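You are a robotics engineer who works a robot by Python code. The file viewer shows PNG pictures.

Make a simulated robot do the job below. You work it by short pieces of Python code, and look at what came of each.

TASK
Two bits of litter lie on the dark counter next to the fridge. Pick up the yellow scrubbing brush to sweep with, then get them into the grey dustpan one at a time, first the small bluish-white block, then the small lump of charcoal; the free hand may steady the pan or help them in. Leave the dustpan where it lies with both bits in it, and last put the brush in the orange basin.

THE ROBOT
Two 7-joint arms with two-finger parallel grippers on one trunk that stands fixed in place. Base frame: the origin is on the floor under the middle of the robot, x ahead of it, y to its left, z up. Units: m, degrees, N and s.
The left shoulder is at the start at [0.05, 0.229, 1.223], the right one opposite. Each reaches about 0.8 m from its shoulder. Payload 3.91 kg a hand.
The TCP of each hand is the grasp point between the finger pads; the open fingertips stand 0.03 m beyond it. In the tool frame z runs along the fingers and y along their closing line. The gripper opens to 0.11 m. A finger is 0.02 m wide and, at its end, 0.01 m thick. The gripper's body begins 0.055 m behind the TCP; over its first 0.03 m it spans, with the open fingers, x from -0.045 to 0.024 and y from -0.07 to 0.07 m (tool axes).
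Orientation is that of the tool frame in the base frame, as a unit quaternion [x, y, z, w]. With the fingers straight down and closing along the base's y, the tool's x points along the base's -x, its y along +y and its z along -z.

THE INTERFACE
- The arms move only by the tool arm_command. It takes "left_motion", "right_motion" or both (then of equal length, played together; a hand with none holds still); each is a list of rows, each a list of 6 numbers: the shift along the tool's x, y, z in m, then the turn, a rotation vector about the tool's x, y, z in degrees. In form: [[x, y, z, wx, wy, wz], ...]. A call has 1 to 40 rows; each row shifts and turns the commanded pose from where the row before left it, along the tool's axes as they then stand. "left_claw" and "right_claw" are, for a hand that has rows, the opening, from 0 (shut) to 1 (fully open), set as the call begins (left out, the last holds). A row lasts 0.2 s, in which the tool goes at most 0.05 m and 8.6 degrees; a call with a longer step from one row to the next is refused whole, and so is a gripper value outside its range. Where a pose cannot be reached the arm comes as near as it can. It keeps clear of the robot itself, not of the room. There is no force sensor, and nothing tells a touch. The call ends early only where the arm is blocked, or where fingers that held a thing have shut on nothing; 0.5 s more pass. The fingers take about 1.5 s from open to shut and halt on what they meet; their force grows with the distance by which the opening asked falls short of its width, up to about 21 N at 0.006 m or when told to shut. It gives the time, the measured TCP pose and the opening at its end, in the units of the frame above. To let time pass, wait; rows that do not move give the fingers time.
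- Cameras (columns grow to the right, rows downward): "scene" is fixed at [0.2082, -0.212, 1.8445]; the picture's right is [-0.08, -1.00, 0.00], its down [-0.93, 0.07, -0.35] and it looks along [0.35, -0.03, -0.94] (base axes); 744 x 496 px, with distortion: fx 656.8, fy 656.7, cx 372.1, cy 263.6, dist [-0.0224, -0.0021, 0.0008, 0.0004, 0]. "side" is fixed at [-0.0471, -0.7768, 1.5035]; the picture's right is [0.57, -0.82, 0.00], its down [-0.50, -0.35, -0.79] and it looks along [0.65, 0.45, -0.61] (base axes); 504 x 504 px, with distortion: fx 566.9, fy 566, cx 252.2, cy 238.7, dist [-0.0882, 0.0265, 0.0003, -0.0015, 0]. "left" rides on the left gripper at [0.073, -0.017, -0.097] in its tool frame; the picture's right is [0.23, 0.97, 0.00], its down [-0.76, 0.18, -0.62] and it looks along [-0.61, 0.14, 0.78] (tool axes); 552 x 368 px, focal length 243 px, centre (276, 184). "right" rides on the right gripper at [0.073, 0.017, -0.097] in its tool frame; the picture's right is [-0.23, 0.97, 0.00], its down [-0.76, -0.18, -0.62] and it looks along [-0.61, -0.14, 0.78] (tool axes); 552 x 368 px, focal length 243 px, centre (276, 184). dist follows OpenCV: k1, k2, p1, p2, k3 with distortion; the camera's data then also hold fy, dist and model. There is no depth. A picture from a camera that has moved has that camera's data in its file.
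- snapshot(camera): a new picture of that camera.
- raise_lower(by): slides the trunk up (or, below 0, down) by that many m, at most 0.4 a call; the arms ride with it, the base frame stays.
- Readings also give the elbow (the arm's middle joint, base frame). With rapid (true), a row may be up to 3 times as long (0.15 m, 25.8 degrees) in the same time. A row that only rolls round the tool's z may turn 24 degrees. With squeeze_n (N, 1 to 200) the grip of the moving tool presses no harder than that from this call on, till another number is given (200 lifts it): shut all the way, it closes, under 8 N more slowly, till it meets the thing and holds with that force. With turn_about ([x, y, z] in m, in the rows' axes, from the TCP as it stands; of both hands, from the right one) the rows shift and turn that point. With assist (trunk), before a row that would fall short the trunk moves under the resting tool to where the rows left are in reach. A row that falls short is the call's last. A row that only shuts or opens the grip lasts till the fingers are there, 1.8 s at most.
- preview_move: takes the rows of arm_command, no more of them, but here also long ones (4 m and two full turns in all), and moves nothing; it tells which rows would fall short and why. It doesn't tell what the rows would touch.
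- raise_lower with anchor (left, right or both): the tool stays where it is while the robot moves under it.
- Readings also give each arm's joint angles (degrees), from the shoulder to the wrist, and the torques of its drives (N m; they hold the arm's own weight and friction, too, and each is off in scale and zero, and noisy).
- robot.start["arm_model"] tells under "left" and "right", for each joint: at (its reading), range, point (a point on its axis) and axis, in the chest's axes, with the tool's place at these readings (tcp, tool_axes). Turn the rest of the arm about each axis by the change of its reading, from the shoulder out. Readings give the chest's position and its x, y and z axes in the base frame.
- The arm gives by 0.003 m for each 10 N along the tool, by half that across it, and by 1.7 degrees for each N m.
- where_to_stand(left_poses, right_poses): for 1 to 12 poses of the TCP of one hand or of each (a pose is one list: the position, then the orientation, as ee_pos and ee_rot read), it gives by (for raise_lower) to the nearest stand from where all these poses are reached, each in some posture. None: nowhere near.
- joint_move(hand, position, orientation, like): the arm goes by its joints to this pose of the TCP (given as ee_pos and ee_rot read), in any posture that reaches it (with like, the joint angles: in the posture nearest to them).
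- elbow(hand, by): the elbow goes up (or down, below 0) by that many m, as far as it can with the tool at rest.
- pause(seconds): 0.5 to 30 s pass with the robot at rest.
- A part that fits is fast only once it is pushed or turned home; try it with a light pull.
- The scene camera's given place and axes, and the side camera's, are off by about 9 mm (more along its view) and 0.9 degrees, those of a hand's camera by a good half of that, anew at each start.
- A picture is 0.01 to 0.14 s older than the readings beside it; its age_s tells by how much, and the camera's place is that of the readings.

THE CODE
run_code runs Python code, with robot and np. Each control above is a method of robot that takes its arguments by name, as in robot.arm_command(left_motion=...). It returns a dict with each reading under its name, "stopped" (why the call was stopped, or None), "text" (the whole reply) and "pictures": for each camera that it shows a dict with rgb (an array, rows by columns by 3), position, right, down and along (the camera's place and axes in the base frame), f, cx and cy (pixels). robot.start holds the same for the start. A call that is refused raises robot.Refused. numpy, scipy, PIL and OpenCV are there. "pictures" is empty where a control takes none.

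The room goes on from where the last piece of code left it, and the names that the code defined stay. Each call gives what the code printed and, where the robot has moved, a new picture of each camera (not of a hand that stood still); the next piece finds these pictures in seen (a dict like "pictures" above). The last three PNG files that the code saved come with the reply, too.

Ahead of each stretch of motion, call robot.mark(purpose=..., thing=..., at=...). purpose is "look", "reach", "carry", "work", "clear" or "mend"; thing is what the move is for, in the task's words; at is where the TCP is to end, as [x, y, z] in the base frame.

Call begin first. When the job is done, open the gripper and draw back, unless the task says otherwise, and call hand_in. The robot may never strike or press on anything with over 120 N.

Request:
begin()

```text
The code runs in /workdir/runs/start0.
clock: 0.0
left_ee_pos: [0.5742, 0.0555, 1.079]
left_ee_rot: [-0.001, 1.0, 0.0, 0.0]
left_gripper_width: 0.11
left_joint angles: [117.5, -0.4, -139.8, 58.0, 142.8, -70.6, 35.8]
left_joint torques: [13.27, 2.04, 4.19, -4.44, -0.09, -0.05, 0.02]
left_elbow: [0.3328, 0.2145, 1.3564]
right_ee_pos: [0.4104, -0.4055, 1.0762]
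right_ee_rot: [0.001, 1.0, 0.0, 0.0]
right_gripper_width: 0.11
right_joint angles: [-26.9, 118.5, 17.2, 105.0, -67.8, 72.3, -157.5]
right_joint torques: [5.37, 10.51, 7.37, -2.8, -0.06, 0.04, 0.05]
right_elbow: [0.1376, -0.4981, 1.3533]
trunk travel left (down, up): [-0.443, 0.06]
chest position: [0.0003, 0.0004, 1.2224]
chest axes: [[1.0, 0.0, 0.0], [0.0, 1.0, 0.0], [0.0, 0.0, 1.0]]
at 0 s; pictures: scene, right, left, side
```

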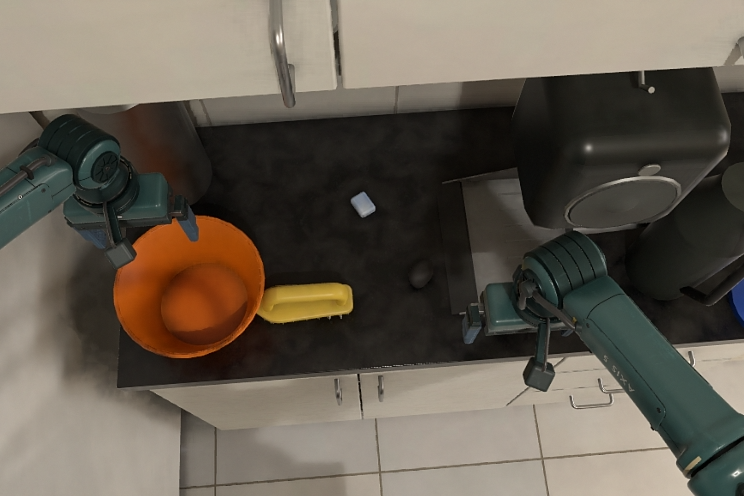

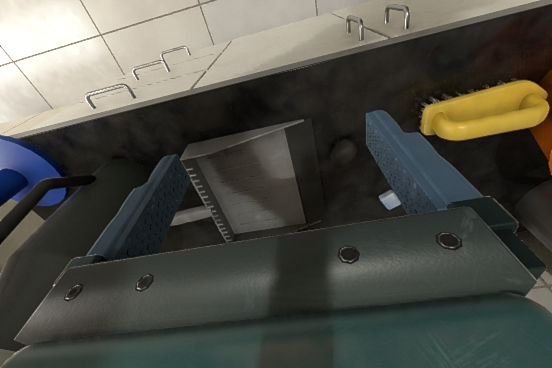

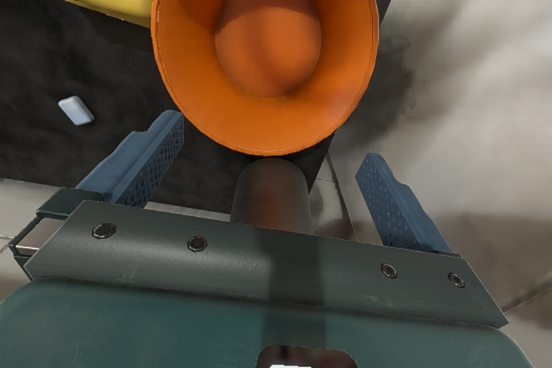

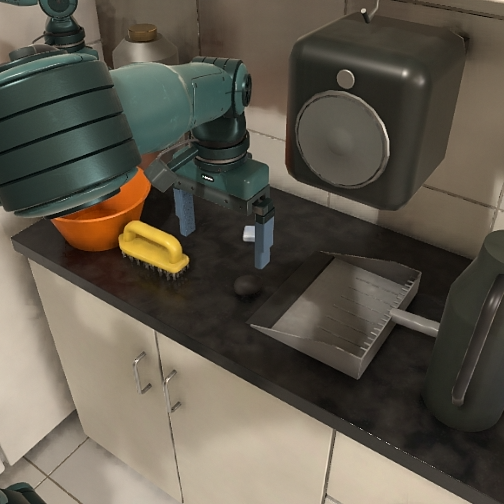

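```python
import numpy as np, cv2
from PIL import Image
S=robot.start
print(S.keys())
for k,p in S['pictures'].items():
    print(k,{a:b for a,b in p.items() if a!='rgb'})
print(S['arm_model'])
def up(p,box,s,name,gamma=1.0):
    im=p['rgb'] if isinstance(p,dict) else p
    x0,y0,x1,y1=box
    c=np.array(im)[y0:y1,x0:x1].astype(np.float32)/255
    c=(c**gamma*255).astype(np.uint8)
    c=cv2.resize(c,None,fx=s,fy=s,interpolation=cv2.INTER_CUBIC)
    step=10 if s>=5 else 20
    for x in range((x0//step+1)*step,x1,step):
        X=int((x-x0+.5)*s); cv2.line(c,(X,0),(X,6),(0,255,0),1)
        if x%(2*step)==0: cv2.putText(c,str(x),(X-12,18),0,0.4,(0,255,0),1)
    for y in range((y0//step+1)*step,y1,step):
        Y=int((y-y0+.5)*s); cv2.line(c,(0,Y),(6,Y),(0,255,0),1)
        if y%(2*step)==0: cv2.putText(c,str(y),(8,Y+4),0,0.4,(0,255,0),1)
    Image.fromarray(c).save(name)
P=S['pictures']
up(P['scene'],(230,160,560,380),4,'a.png',0.6)
up(P['side'],(100,190,450,400),4,'b.png',0.6)
up(P['right'],(160,60,552,260),3,'c.png',0.6)
```

```text
dict_keys(['stopped', 'text', 'clock', 'left_ee_pos', 'left_ee_rot', 'left_gripper_width', 'left_joint angles', 'left_joint torques', 'left_elbow', 'right_ee_pos', 'right_ee_rot', 'right_gripper_width', 'right_joint angles', 'right_joint torques', 'right_elbow', 'trunk travel left (down, up)', 'chest position', 'chest axes', 'pictures', 'arm_model'])
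scene {'position': array([ 0.2082, -0.212 ,  1.8445]), 'right': array([-0.0776, -0.997 ,  0.    ]), 'down': array([-0.9342,  0.0728, -0.3493]), 'along': array([ 0.3482, -0.0271, -0.937 ]), 'f': 656.8, 'cx': 372.1, 'cy': 263.6, 'fy': 656.7, 'dist': array([-0.0224, -0.0021,  0.0008,  0.0004,  0.    ]), 'model': 'radial', 'age_s': 0.111}
right {'position': array([ 0.3364, -0.3873,  1.1758]), 'right': array([2.269e-01, 9.739e-01, 7.000e-04]), 'down': array([ 0.7603, -0.1776,  0.6248]), 'along': array([ 0.6087, -0.1413, -0.7808]), 'f': 243.1, 'cx': 276.0, 'cy': 184.0, 'age_s': 0.097}
left {'position': array([0.5012, 0.0368, 1.1756]), 'right': array([-2.286e-01,  9.736e-01,  8.000e-04]), 'down': array([0.7609, 0.1782, 0.6239]), 'along': array([ 0.6073,  0.1433, -0.7815]), 'f': 243.1, 'cx': 276.0, 'cy': 184.0, 'age_s': 0.096}
side {'position': array([-0.0471, -0.7768,  1.5035]), 'right': array([ 0.5721, -0.8202,  0.    ]), 'down': array([-0.4994, -0.3483, -0.7932]), 'along': array([ 0.6506,  0.4538, -0.6089]), 'f': 566.9, 'cx': 252.2, 'cy': 238.7, 'fy': 566.0, 'dist': array([-0.0882,  0.0265,  0.0003, -0.0015,  0.    ]), 'model': 'radial', 'age_s': 0.115}
{'left': {'at': [117.5, -0.38, -139.76, 57.97, 142.77, -70.64, 35.79], 'range': [[-66.0, 170.0], [-23.0, 147.0], [-147.0, 147.0], [2.0, 144.0], [-164.0, 164.0], [-115.0, 115.0], [-172.0, 172.0]], 'point': [[0.05, 0.1646, 0.0], [0.05, 0.229, 0.0], [0.1325, 0.2284, 0.0429], [0.3319, 0.214, 0.1295], [0.4168, 0.1678, 0.1128], [0.5731, 0.0554, 0.0453], [0.5731, 0.0554, -0.0097]], 'axis': [[0.0, -1.0, 0.0], [-0.4617, 0.0, 0.887], [-0.887, 0.0067, -0.4617], [0.3027, 0.7634, -0.5706], [-0.766, 0.5511, 0.3309], [-0.5842, -0.8116, -0.0004], [-0.0008, 0.0, 1.0]], 'slides': [False, False, False, False, False, False, False], 'tcp': [0.5732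, 0.0554, -0.1447], 'tool_axes': [[-1.0, -0.0008, -0.0008], [-0.0008, 1.0, 0.0], [0.0008, 0.0, -1.0]]}, 'right': {'at': [-26.88, 118.55, 17.17, 104.96, -67.8, 72.29, -157.53], 'range': [[-66.0, 170.0], [-23.0, 147.0], [-147.0, 147.0], [2.0, 144.0], [-164.0, 164.0], [-115.0, 115.0], [-172.0, 172.0]], 'point': [[0.05, -0.1646, 0.0], [0.05, -0.229, 0.0], [0.0701, -0.3107, 0.0396], [0.1364, -0.4985, 0.1281], [0.2301, -0.4799, 0.1062], [0.4098, -0.4058, 0.0442], [0.4098, -0.4058, -0.0108]], 'axis': [[0.0, -1.0, 0.0], [-0.892, 0.0, 0.4521], [0.216, -0.8784, 0.4263], [0.1161, 0.4566, 0.8821], [0.8808, 0.3631, -0.3039], [-0.3811, 0.9245, -0.0001], [0.0004, 0.0, -1.0]], 'slides': [False, False, False, False, False, False, False], 'tcp': [0.4099, -0.4058, -0.1458], 'tool_axes': [[-1.0, 0.0012, -0.0004], [0.0012, 1.0, 0.0], [0.0004, 0.0, -1.0]]}}
at 0 s; pictures: a.png, b.png, c.png
```

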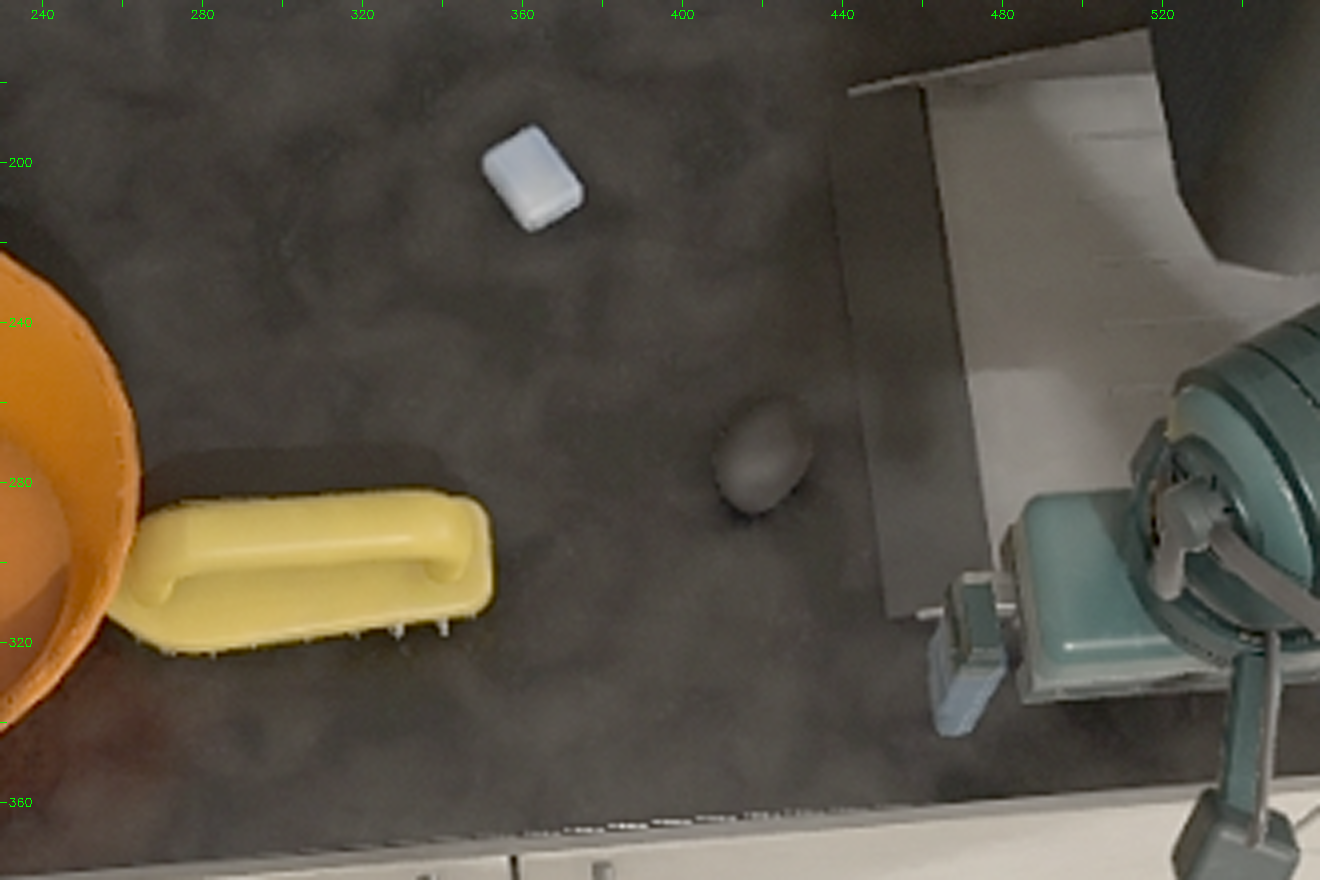

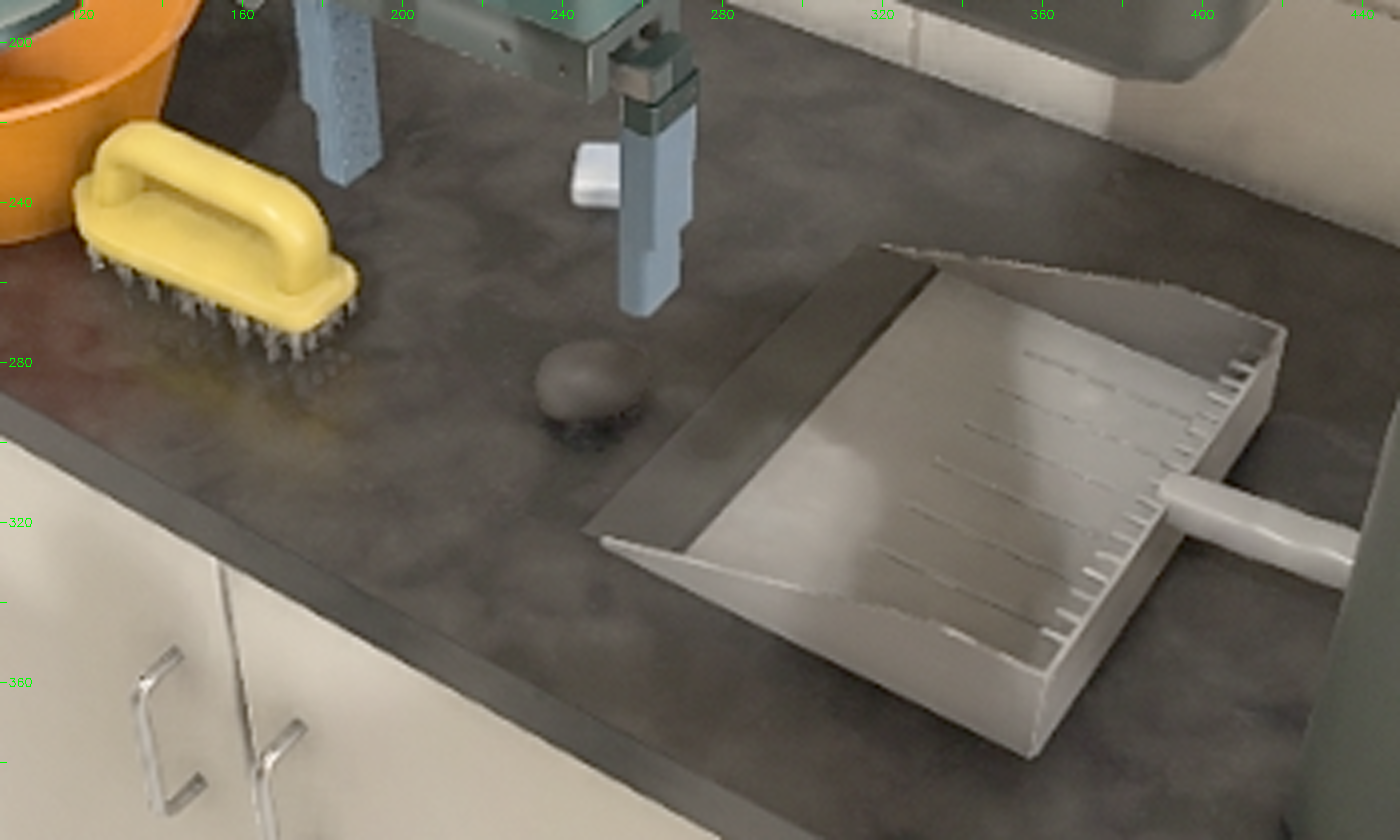

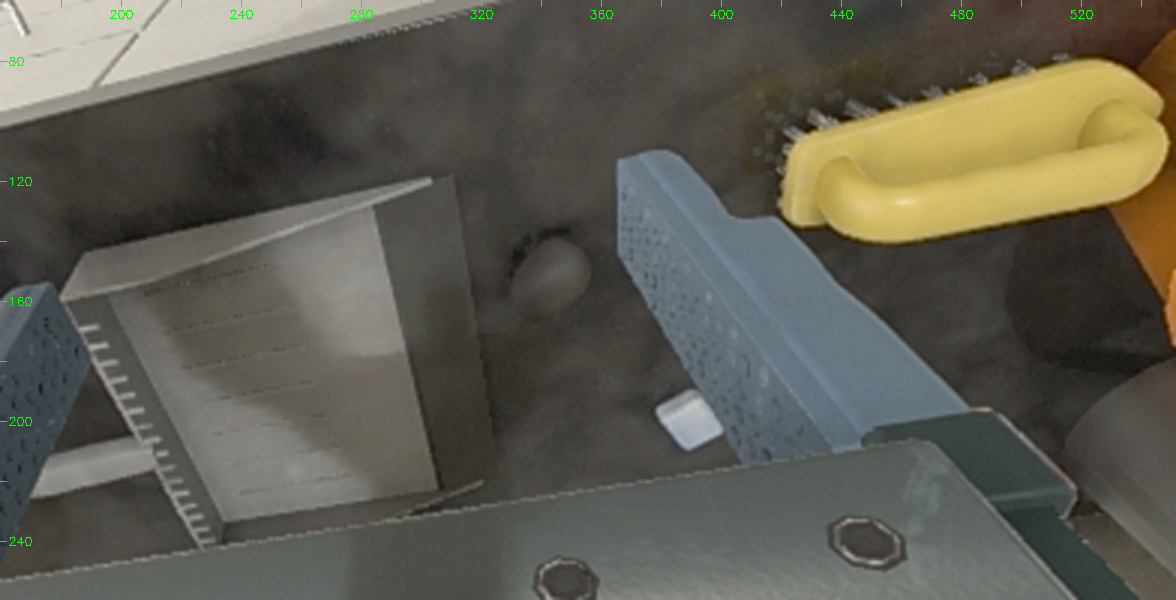

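```python
from scipy.spatial.transform import Rotation as Rot
from scipy.optimize import least_squares
def KD(p):
    K=np.array([[p['f'],0,p['cx']],[0,p.get('fy',p['f']),p['cy']],[0,0,1.]])
    return K,np.array(p.get('dist',np.zeros(5)),float)
def Rc(p):
    M=np.array([p['right'],p['down'],p['along']]).T
    U,_,V=np.linalg.svd(M); return U@V
def ray(p,uv):
    K,D=KD(p)
    n=cv2.undistortPoints(np.array([[uv]],float),K,D)[0,0]
    d=Rc(p)@np.array([n[0],n[1],1.]); return np.array(p['position']),d/np.linalg.norm(d)
def proj(p,X):
    K,D=KD(p)
    X=np.atleast_2d(X).astype(float)
    Xc=(X-p['position'])@Rc(p)
    return cv2.projectPoints(Xc,np.zeros(3),np.zeros(3),K,D)[0][:,0]
def onz(p,uv,z):
    o,d=ray(p,uv); return o+d*(z-o[2])/d[2]
def tri(obs):
    A=np.zeros((3,3));b=np.zeros(3)
    for p,uv in obs:
        o,d=ray(p,uv);M=np.eye(3)-np.outer(d,d);A+=M;b+=M@o
    X=np.linalg.solve(A,b)
    return X,[np.round(proj(p,X)[0]-uv,1) for p,uv in obs]
np.set_printoptions(precision=4,suppress=True)
def A(x,y):return (230+x/4-.5,160+y/4-.5)
def B(x,y):return (100+x/4-.5,190+y/4-.5)
def C(x,y):return (160+x/3-.5,60+y/3-.5)
sc,sd,rr,ll=P['scene'],P['side'],P['right'],P['left']
pts={
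'lip near':[(sc,A(887,617)),(sd,B(582,530)),(rr,C(454,176))],
'wall tip far':[(sc,A(849,93)),(sd,B(880,246)),(rr,C(483,482))],
'wall tip near':[(sc,A(918,613)),(sd,B(602,540)),(rr,C(431,181))],
'lip back far':[(sc,A(922,88)),(sd,B(940,269)),(rr,C(437,488))],
'back top near':[(sd,B(1044,675)),(rr,C(62,298))],
'back bot near':[(sd,B(1033,757)),(rr,C(85,254))],
'coal':[(sc,A(763,455)),(sd,B(592,381)),(rr,C(551,278))],
'block':[(sc,A(533,177)),(rr,C(690,420)),(ll,(76,110))],
'handle root':[(sd,B(1168,488)),(rr,C(152,452))],
}
for k,o in pts.items(): print(k,*tri(o))
up(P['scene'],(90,180,370,400),5,'a.png',0.8)
up(P['side'],(0,130,220,330),6,'b.png',0.8)
up(P['left'],(0,0,420,220),3,'c.png',0.7)
```

```text
lip near [ 0.5075 -0.3695  0.7926] [array([ 1.1, -4.3]), array([-2.5,  0.4]), array([-0.9, -2.4])]
wall tip far [ 0.7452 -0.3817  0.8015] [array([ 2. , -3.2]), array([-2.1, -0.4]), array([-0.4, -2. ])]
wall tip near [ 0.5066 -0.3819  0.795 ] [array([ 1. , -3.8]), array([-2. ,  0.3]), array([-0.7, -2.4])]
lip back far [ 0.7454 -0.4152  0.8012] [array([ 2.3, -3.2]), array([-2.2, -0. ]), array([-0. , -1.7])]
back top near [ 0.5107 -0.5879  0.8409] [array([ 0.1, -0.1]), array([ 0. , -0.1])]
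back bot near [ 0.5109 -0.5894  0.7925] [array([-0.1,  0.1]), array([-0. ,  0.1])]
coal [ 0.578  -0.3242  0.8045] [array([ 1.2, -3.9]), array([-2.7,  0.1]), array([-1.3, -2. ])]
block [ 0.7132 -0.2351  0.8055] [array([ 0.2, -3.2]), array([ 0.7, -1.8]), array([-1.1, -1.7])]
handle root [ 0.6303 -0.5856  0.8417] [array([ 0.2, -0.3]), array([-0. , -0.3])]
at 0 s; pictures: a.png, b.png, c.png
```

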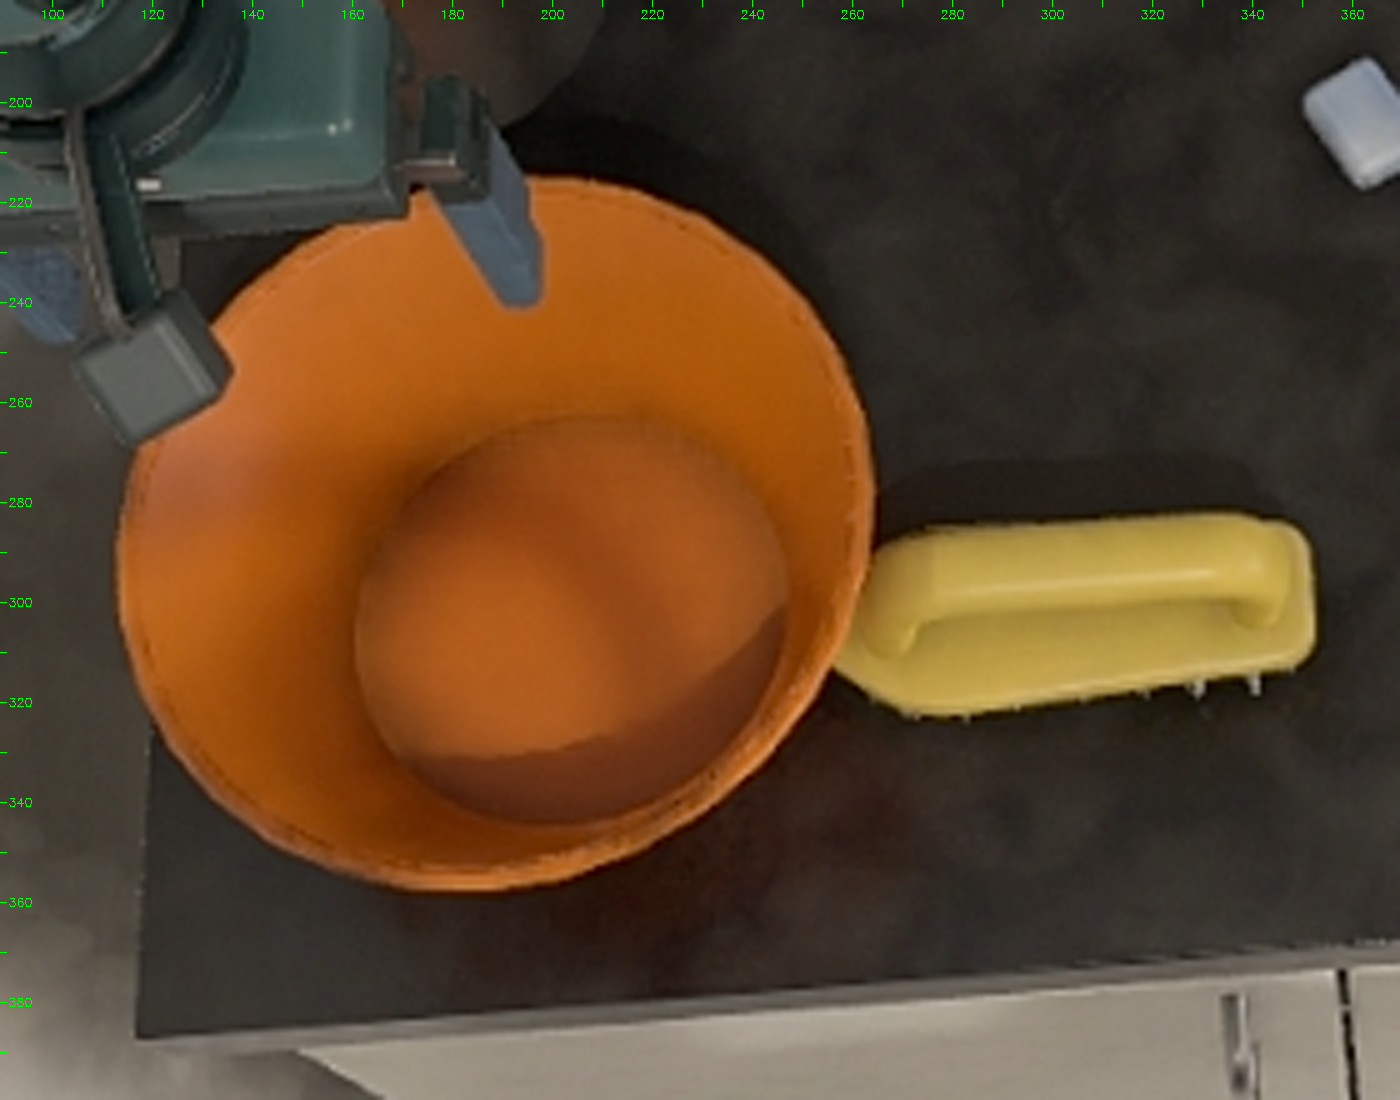

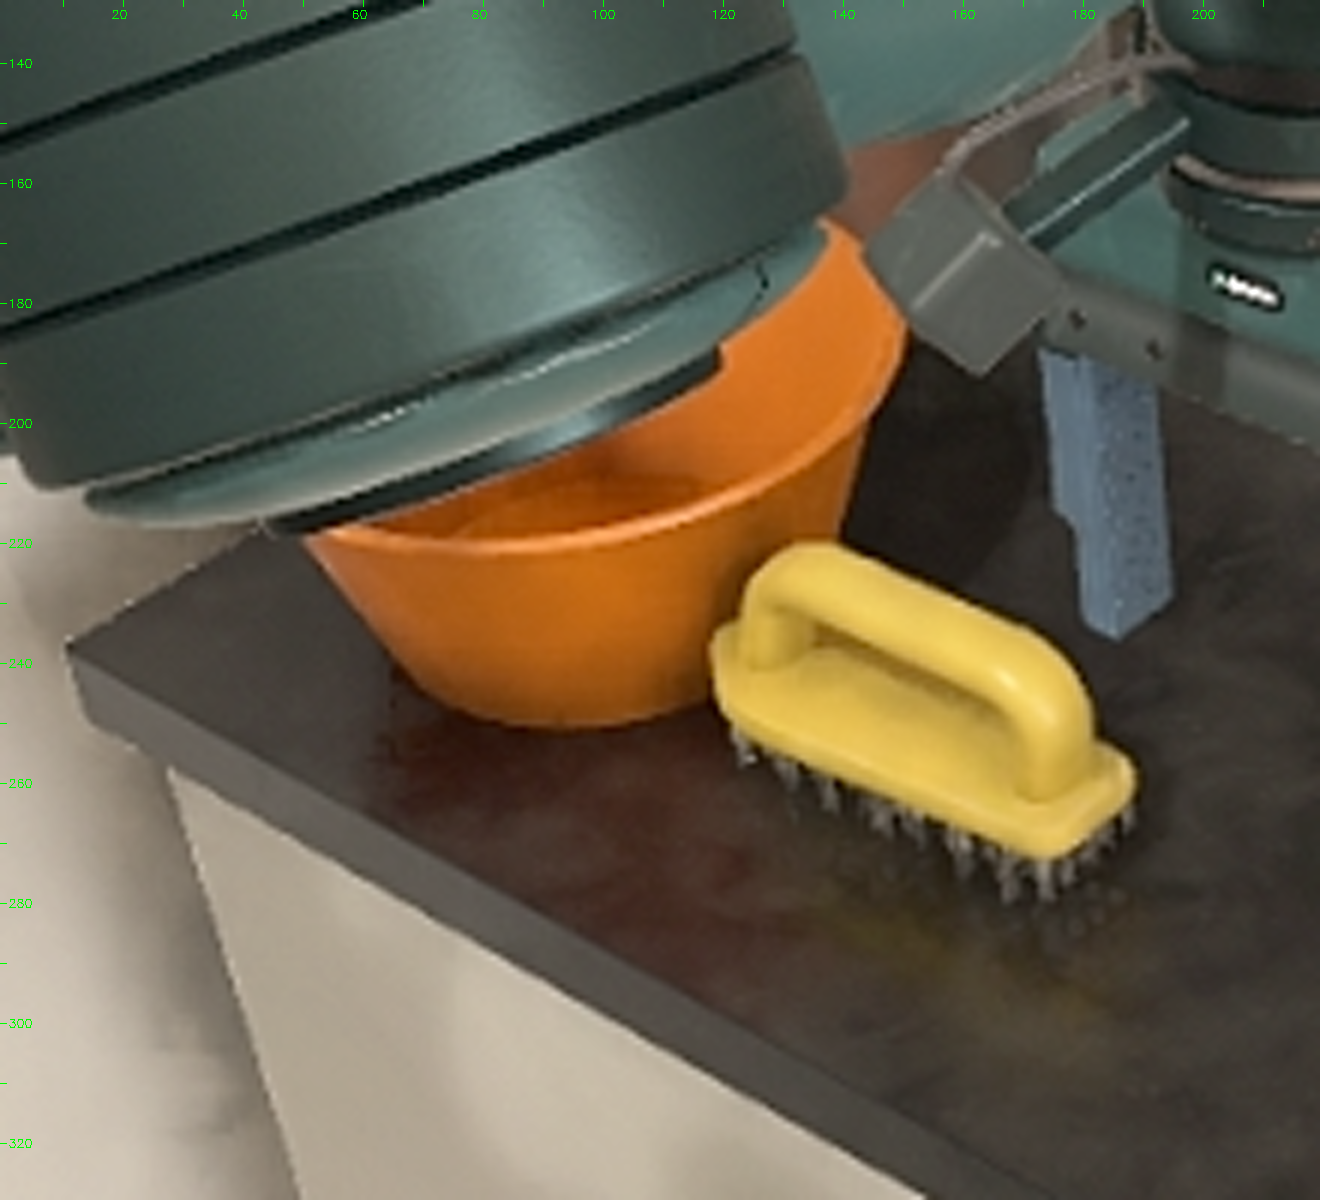

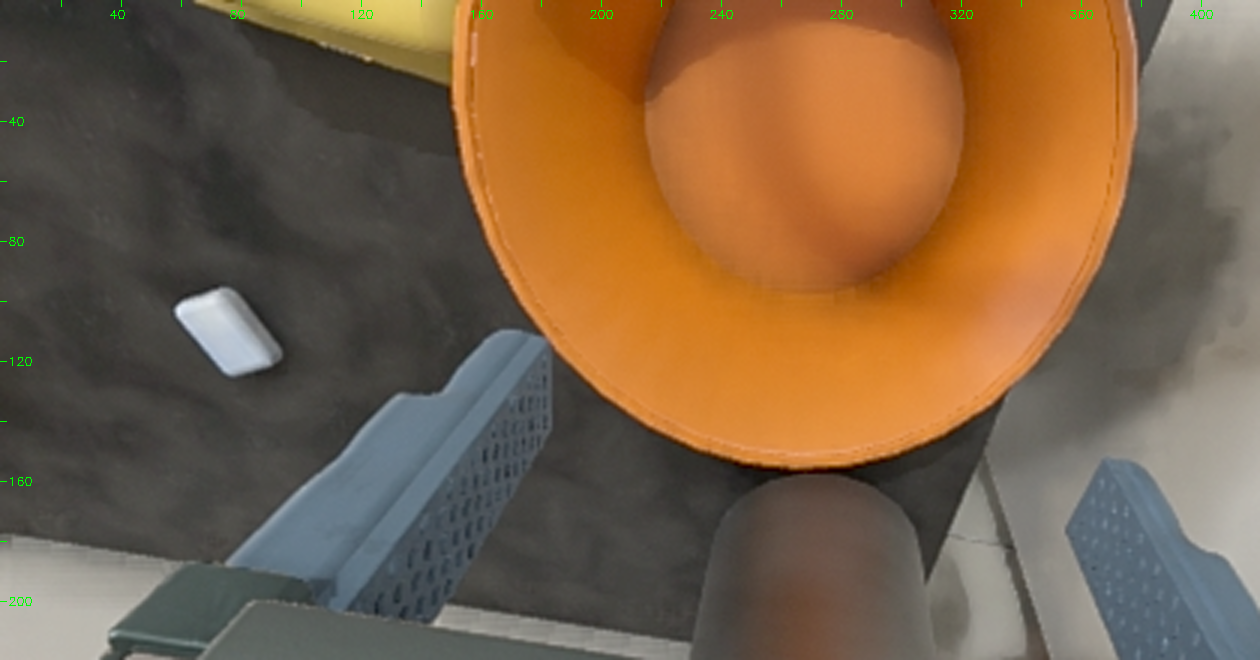

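```python
def pose(r,h): return np.array(r[h+'_ee_pos']),Rot.from_quat(r[h+'_ee_rot'])
def tips(r,h):
    p,R=pose(r,h);w=r[h+'_gripper_width']/2
    L=[[x,s*(w+t),0.03] for s in(1,-1) for t in (0,0.01) for x in (0.01,-0.01)]
    return p+R.apply(L),L
def crop(p,box,s,gamma=.8,marks=None,lines=None):
    x0,y0,x1,y1=box
    c=np.array(p['rgb'])[y0:y1,x0:x1].astype(np.float32)/255
    c=(c**gamma*255).astype(np.uint8)
    c=cv2.resize(c,None,fx=s,fy=s,interpolation=cv2.INTER_CUBIC)
    f=lambda uv:(int(round((uv[0]-x0+.5)*s)),int(round((uv[1]-y0+.5)*s)))
    if marks is not None:
        for uv in proj(p,marks): cv2.circle(c,f(uv),2,(255,0,0),-1)
    if lines is not None:
        for l in lines:
            q=[f(uv) for uv in proj(p,l)]
            for a,b in zip(q[:-1],q[1:]): cv2.line(c,a,b,(0,255,255),1)
    return c
def save(name,*cs):
    H=max(c.shape[0] for c in cs)
    Image.fromarray(np.hstack([np.pad(c,((0,H-c.shape[0]),(0,0),(0,0))) for c in cs])).save(name)
TR,L=tips(S,'right');TL,_=tips(S,'left')
print(L)
print('side',proj(sd,TR));print('scene R',proj(sc,TR));print('scene L',proj(sc,TL));print('rr',proj(rr,TR));print('ll',proj(ll,TL))
save('a.png',crop(sd,(160,180,290,280),10,marks=TR))
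save('b.png',crop(sc,(450,290,500,360),10,marks=TR),crop(sc,(165,190,210,260),10,marks=TL),crop(sc,(70,200,115,260),10,marks=TL))
save('c.png',np.vstack([crop(rr,(130,90,410,210),5,marks=TR),crop(ll,(130,90,410,210),5,marks=TL)]))
```

```text
[[0.01, 0.055, 0.03], [-0.01, 0.055, 0.03], [0.01, 0.065, 0.03], [-0.01, 0.065, 0.03], [0.01, -0.055, 0.03], [-0.01, -0.055, 0.03], [0.01, -0.065, 0.03], [-0.01, -0.065, 0.03]]
side [[182.7316 231.812 ]
 [192.256  224.6565]
 [177.1142 229.2822]
 [186.6723 222.211 ]
 [249.4212 261.8172]
 [258.4298 253.629 ]
 [255.9552 264.7542]
 [264.902  256.4618]]
scene R [[470.8485 335.0486]
 [468.8194 319.5932]
 [462.8877 335.6432]
 [460.9242 320.1768]
 [557.9329 328.5201]
 [555.1915 313.1914]
 [565.8017 327.928 ]
 [562.9965 312.6113]]
scene L [[106.7994 240.0109]
 [107.7425 226.1215]
 [ 99.2005 240.5809]
 [100.2046 226.6855]
 [190.3797 233.7711]
 [190.6498 219.9531]
 [197.9731 233.2069]
 [198.182  219.3958]]
rr [[366.6062 114.1818]
 [366.5408 145.0857]
 [385.2849 110.2463]
 [383.6584 141.7758]
 [184.098  152.6355]
 [197.7094 177.731 ]
 [169.3431 155.7443]
 [183.9339 180.3946]]
ll [[370.2369 154.3558]
 [356.1775 179.7664]
 [385.2191 157.5184]
 [370.1545 182.4668]
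 [184.1613 115.0772]
 [184.2572 146.5506]
 [165.0381 111.0405]
 [166.7624 143.1705]]
at 0 s; pictures: a.png, b.png, c.png
```

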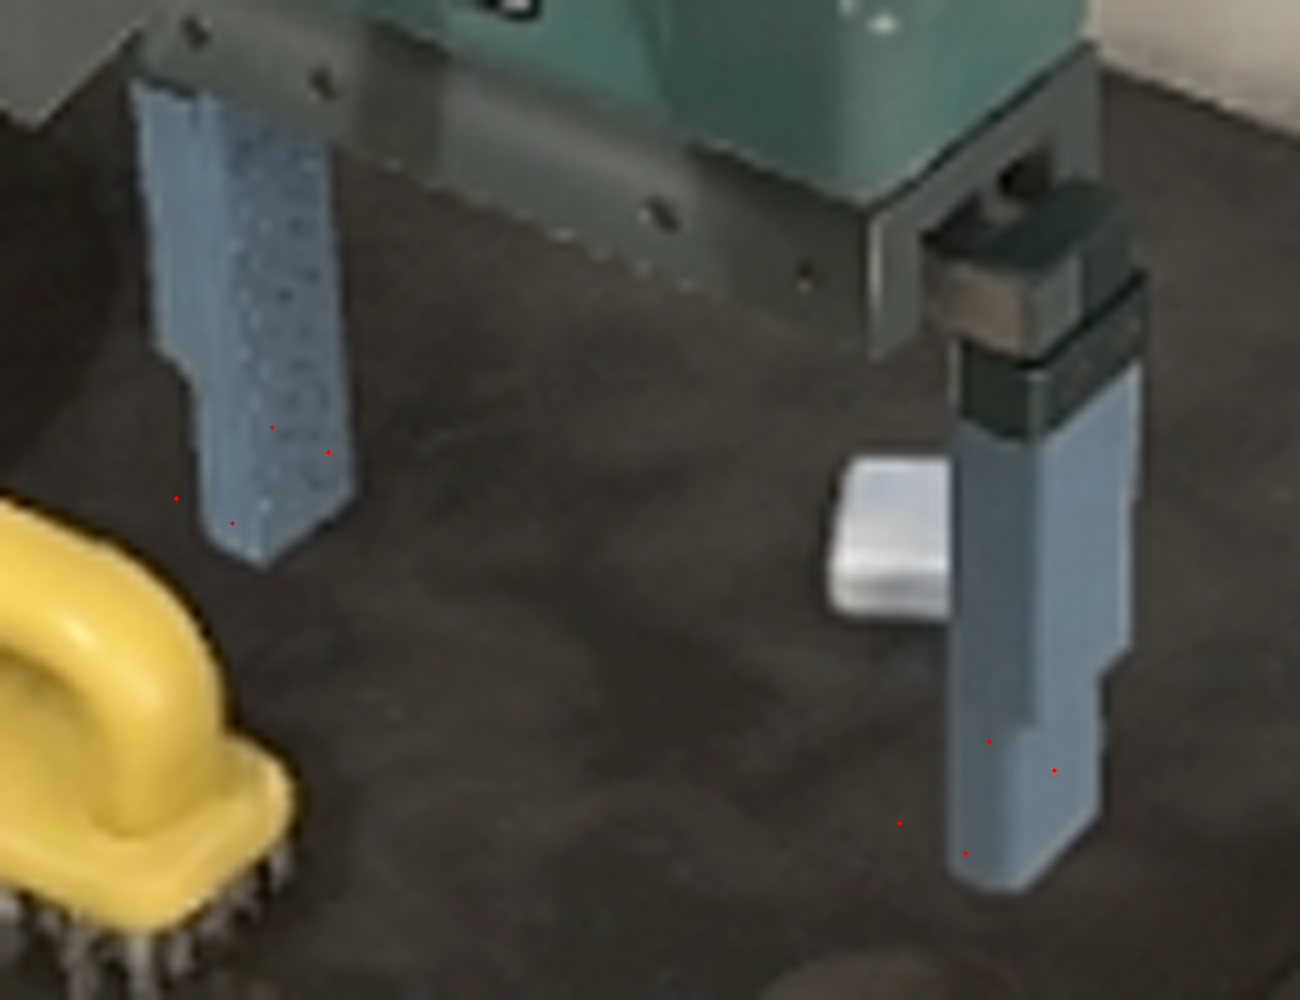

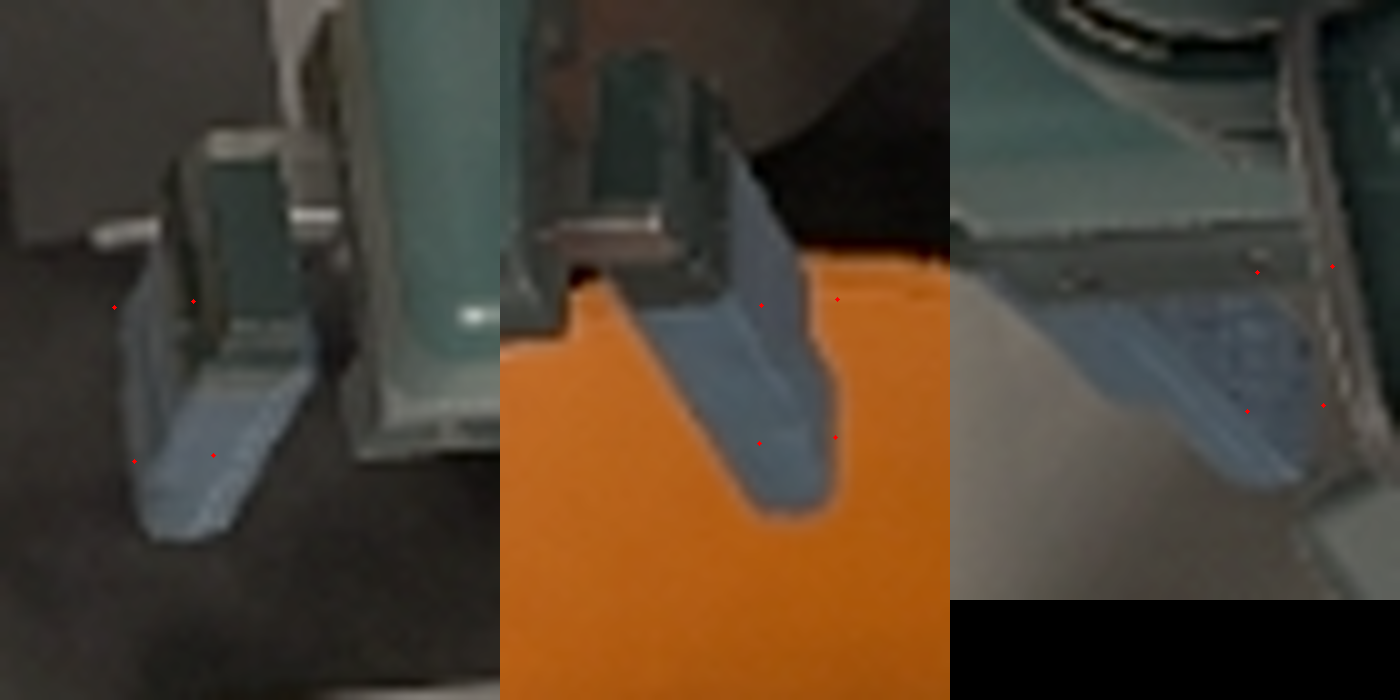

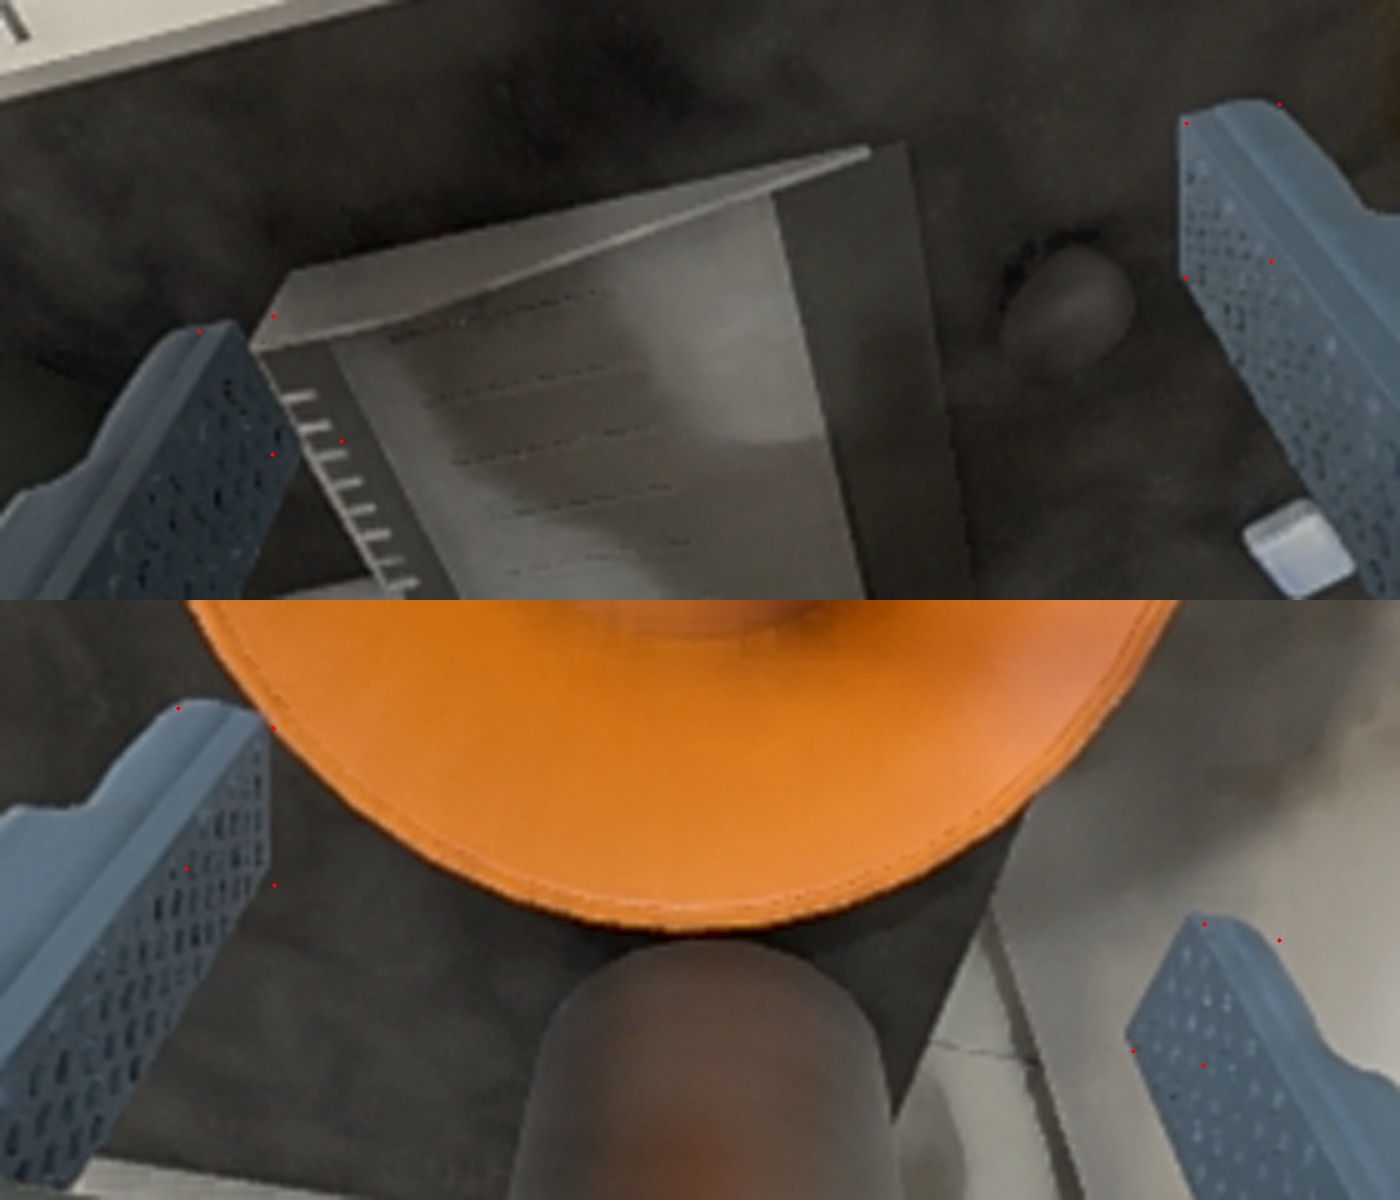

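```python
CAMS=['scene','side','right','left']
for k in CAMS: P[k]['name']=k
off={k:np.zeros(6) for k in CAMS}
def cor(p,o=None):
    o=(off if o is None else o)[p['name']]
    R=Rc(p);q=dict(p)
    q['position']=np.array(p['position'])+R@o[:3]
    R2=R@Rot.from_rotvec(o[3:]).as_matrix()
    q['right'],q['down'],q['along']=R2.T
    return q
known=[(sd,TR[0],(185.8,236.5)),(sd,TR[1],(195.2,229.0)),(sd,TR[4],(254.3,266.3)),(sd,TR[6],(261,269.2)),(sd,TR[7],(269.7,260.7)),
(sc,TR[0],(472.3,343.0)),(sc,TR[2],(464.3,343.7)),(sc,TL[4],(190.5,241.5)),(sc,TL[6],(198,240.9)),(sc,TL[0],(105.7,247.8)),
(rr,TR[0],(365.5,112.9)),(rr,TR[1],(365.1,143.9)),(rr,TR[4],(176.5,153.3)),(rr,TR[5],(190.1,178.5)),
(ll,TL[4],(183.1,112.1)),(ll,TL[5],(183.3,143.1)),(ll,TL[0],(368.1,151.9)),(ll,TL[1],(354.5,176.7))]
pts['counter corner']=[(sc,(90+135/5-.5,180+1038/5-.5)),(sd,(66/6-.5,130+645/6-.5))]
pts['door gap top']=[(sc,A(513,856)),(sd,B(218,560))]
del pts['door gap top']
flat=['lip near','back bot near','counter corner']
def BA(verbose=True):
    global off,ZC,X3
    names=list(pts)
    x0=np.concatenate([np.zeros(24),[0.79]]+[tri(pts[n])[0] for n in names])
    def res(x):
        o={k:x[6*i:6*i+6] for i,k in enumerate(CAMS)};r=[]
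        for k in CAMS:
            s=1 if k in('scene','side') else .55
            r+=list(o[k]/(s*np.array([.005,.005,.011,.009,.009,.009])))
        cache={}
        def c(p):
            if id(p) not in cache: cache[id(p)]=cor(p,o)
            return cache[id(p)]
        for p,X,uv in known: r+=list((proj(c(p),X)[0]-uv)/0.8)
        for i,n in enumerate(names):
            X=x[25+3*i:28+3*i]
            for p,uv in pts[n]: r+=list((proj(c(p),X)[0]-uv)/0.6)
            if n in flat: r.append((X[2]-x[24])/0.001)
        return np.array(r)
    s=least_squares(res,x0,x_scale=0.01)
    off={k:s.x[6*i:6*i+6] for i,k in enumerate(CAMS)};ZC=s.x[24]
    cov=np.linalg.inv(s.jac.T@s.jac)
    X3={n:s.x[25+3*i:28+3*i] for i,n in enumerate(names)}
    print('cost',s.cost,'ZC',ZC,'+-',cov[24,24]**.5)
    if verbose:
        for k in CAMS: print(k,off[k][:3],np.degrees(off[k][3:]))
        for n in names: print(n,X3[n],[np.round(proj(cor(p),X3[n])[0]-uv,1) for p,uv in pts[n]])
        print([ (p['name'],np.round(proj(cor(p),X)[0]-uv,1)) for p,X,uv in known])
BA()
save('a.png',crop(sc,(480,40,744,320),4,.6))
save('b.png',crop(sd,(250,0,504,450),3,.6))
save('c.png',crop(sc,(0,0,400,260),3,.8))
```

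```text
cost 9.617564500786136 ZC 0.7978213800407444 +- 0.002369209217506833
scene [-0.0007 -0.0049  0.0049] [ 0.3186 -0.0182  0.1251]
side [-0.0056 -0.0034  0.006 ] [0.1563 0.0248 0.3143]
right [ 0.0018 -0.0008  0.0051] [-0.0767  0.3274  0.1071]
left [ 0.0009  0.0017 -0.0009] [-0.0915  0.0166 -0.085 ]
lip near [ 0.5109 -0.3654  0.7981] [array([-0. , -0.4]), array([0.1, 0.2]), array([ 0.1, -0.4])]
wall tip far [ 0.75   -0.3774  0.803 ] [array([-0. ,  0.1]), array([ 0.2, -0.1]), array([ 0.1, -0.1])]
wall tip near [ 0.5096 -0.3777  0.8013] [array([-0. ,  0.2]), array([ 0.6, -0.3]), array([ 0.2, -0.3])]
lip back far [ 0.7502 -0.4106  0.8025] [array([0.3, 0.1]), array([0.1, 0.2]), array([0.5, 0.2])]
back top near [ 0.5102 -0.5793  0.8449] [array([ 0., -0.]), array([ 0., -0.])]
back bot near [ 0.5103 -0.5806  0.7976] [array([-0. , -0.2]), array([-0.1, -0. ])]
coal [ 0.5812 -0.3205  0.8092] [array([-0.1, -0. ]), array([-0.3,  0.1]), array([-0.2,  0.3])]
block [ 0.7183 -0.2341  0.8063] [array([-0.2,  0.2]), array([-0.2,  0.2]), array([-0. ,  0.1])]
handle root [ 0.6281 -0.5775  0.8455] [array([-0.1,  0.2]), array([0. , 0.2])]
counter corner [0.4322 0.1806 0.7978] [array([ 0.1, -0.1]), array([-0.2, -0. ])]
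[('side', array([ 0.3, -0.3])), ('side', array([ 0.4, -0.1])), ('side', array([-0.5, -0. ])), ('side', array([-0.5,  0. ])), ('side', array([-0.3,  0.1])), ('scene', array([ 0.2, -0.1])), ('scene', array([ 0.2, -0.1])), ('scene', array([-0.4, -0.1])), ('scene', array([-0.3, -0.1])), ('scene', array([0.4, 0.1])), ('right', array([-0.4, -0.3])), ('right', array([-0. ,  0.8])), ('right', array([-0.4, -0.6])), ('right', array([0.7, 0.1])), ('left', array([ 0.1, -0.2])), ('left', array([0. , 0.3])), ('left', array([ 0.1, -0.4])), ('left', array([-0.2,  0.3]))]
at 0 s; pictures: a.png, b.png, c.png
```

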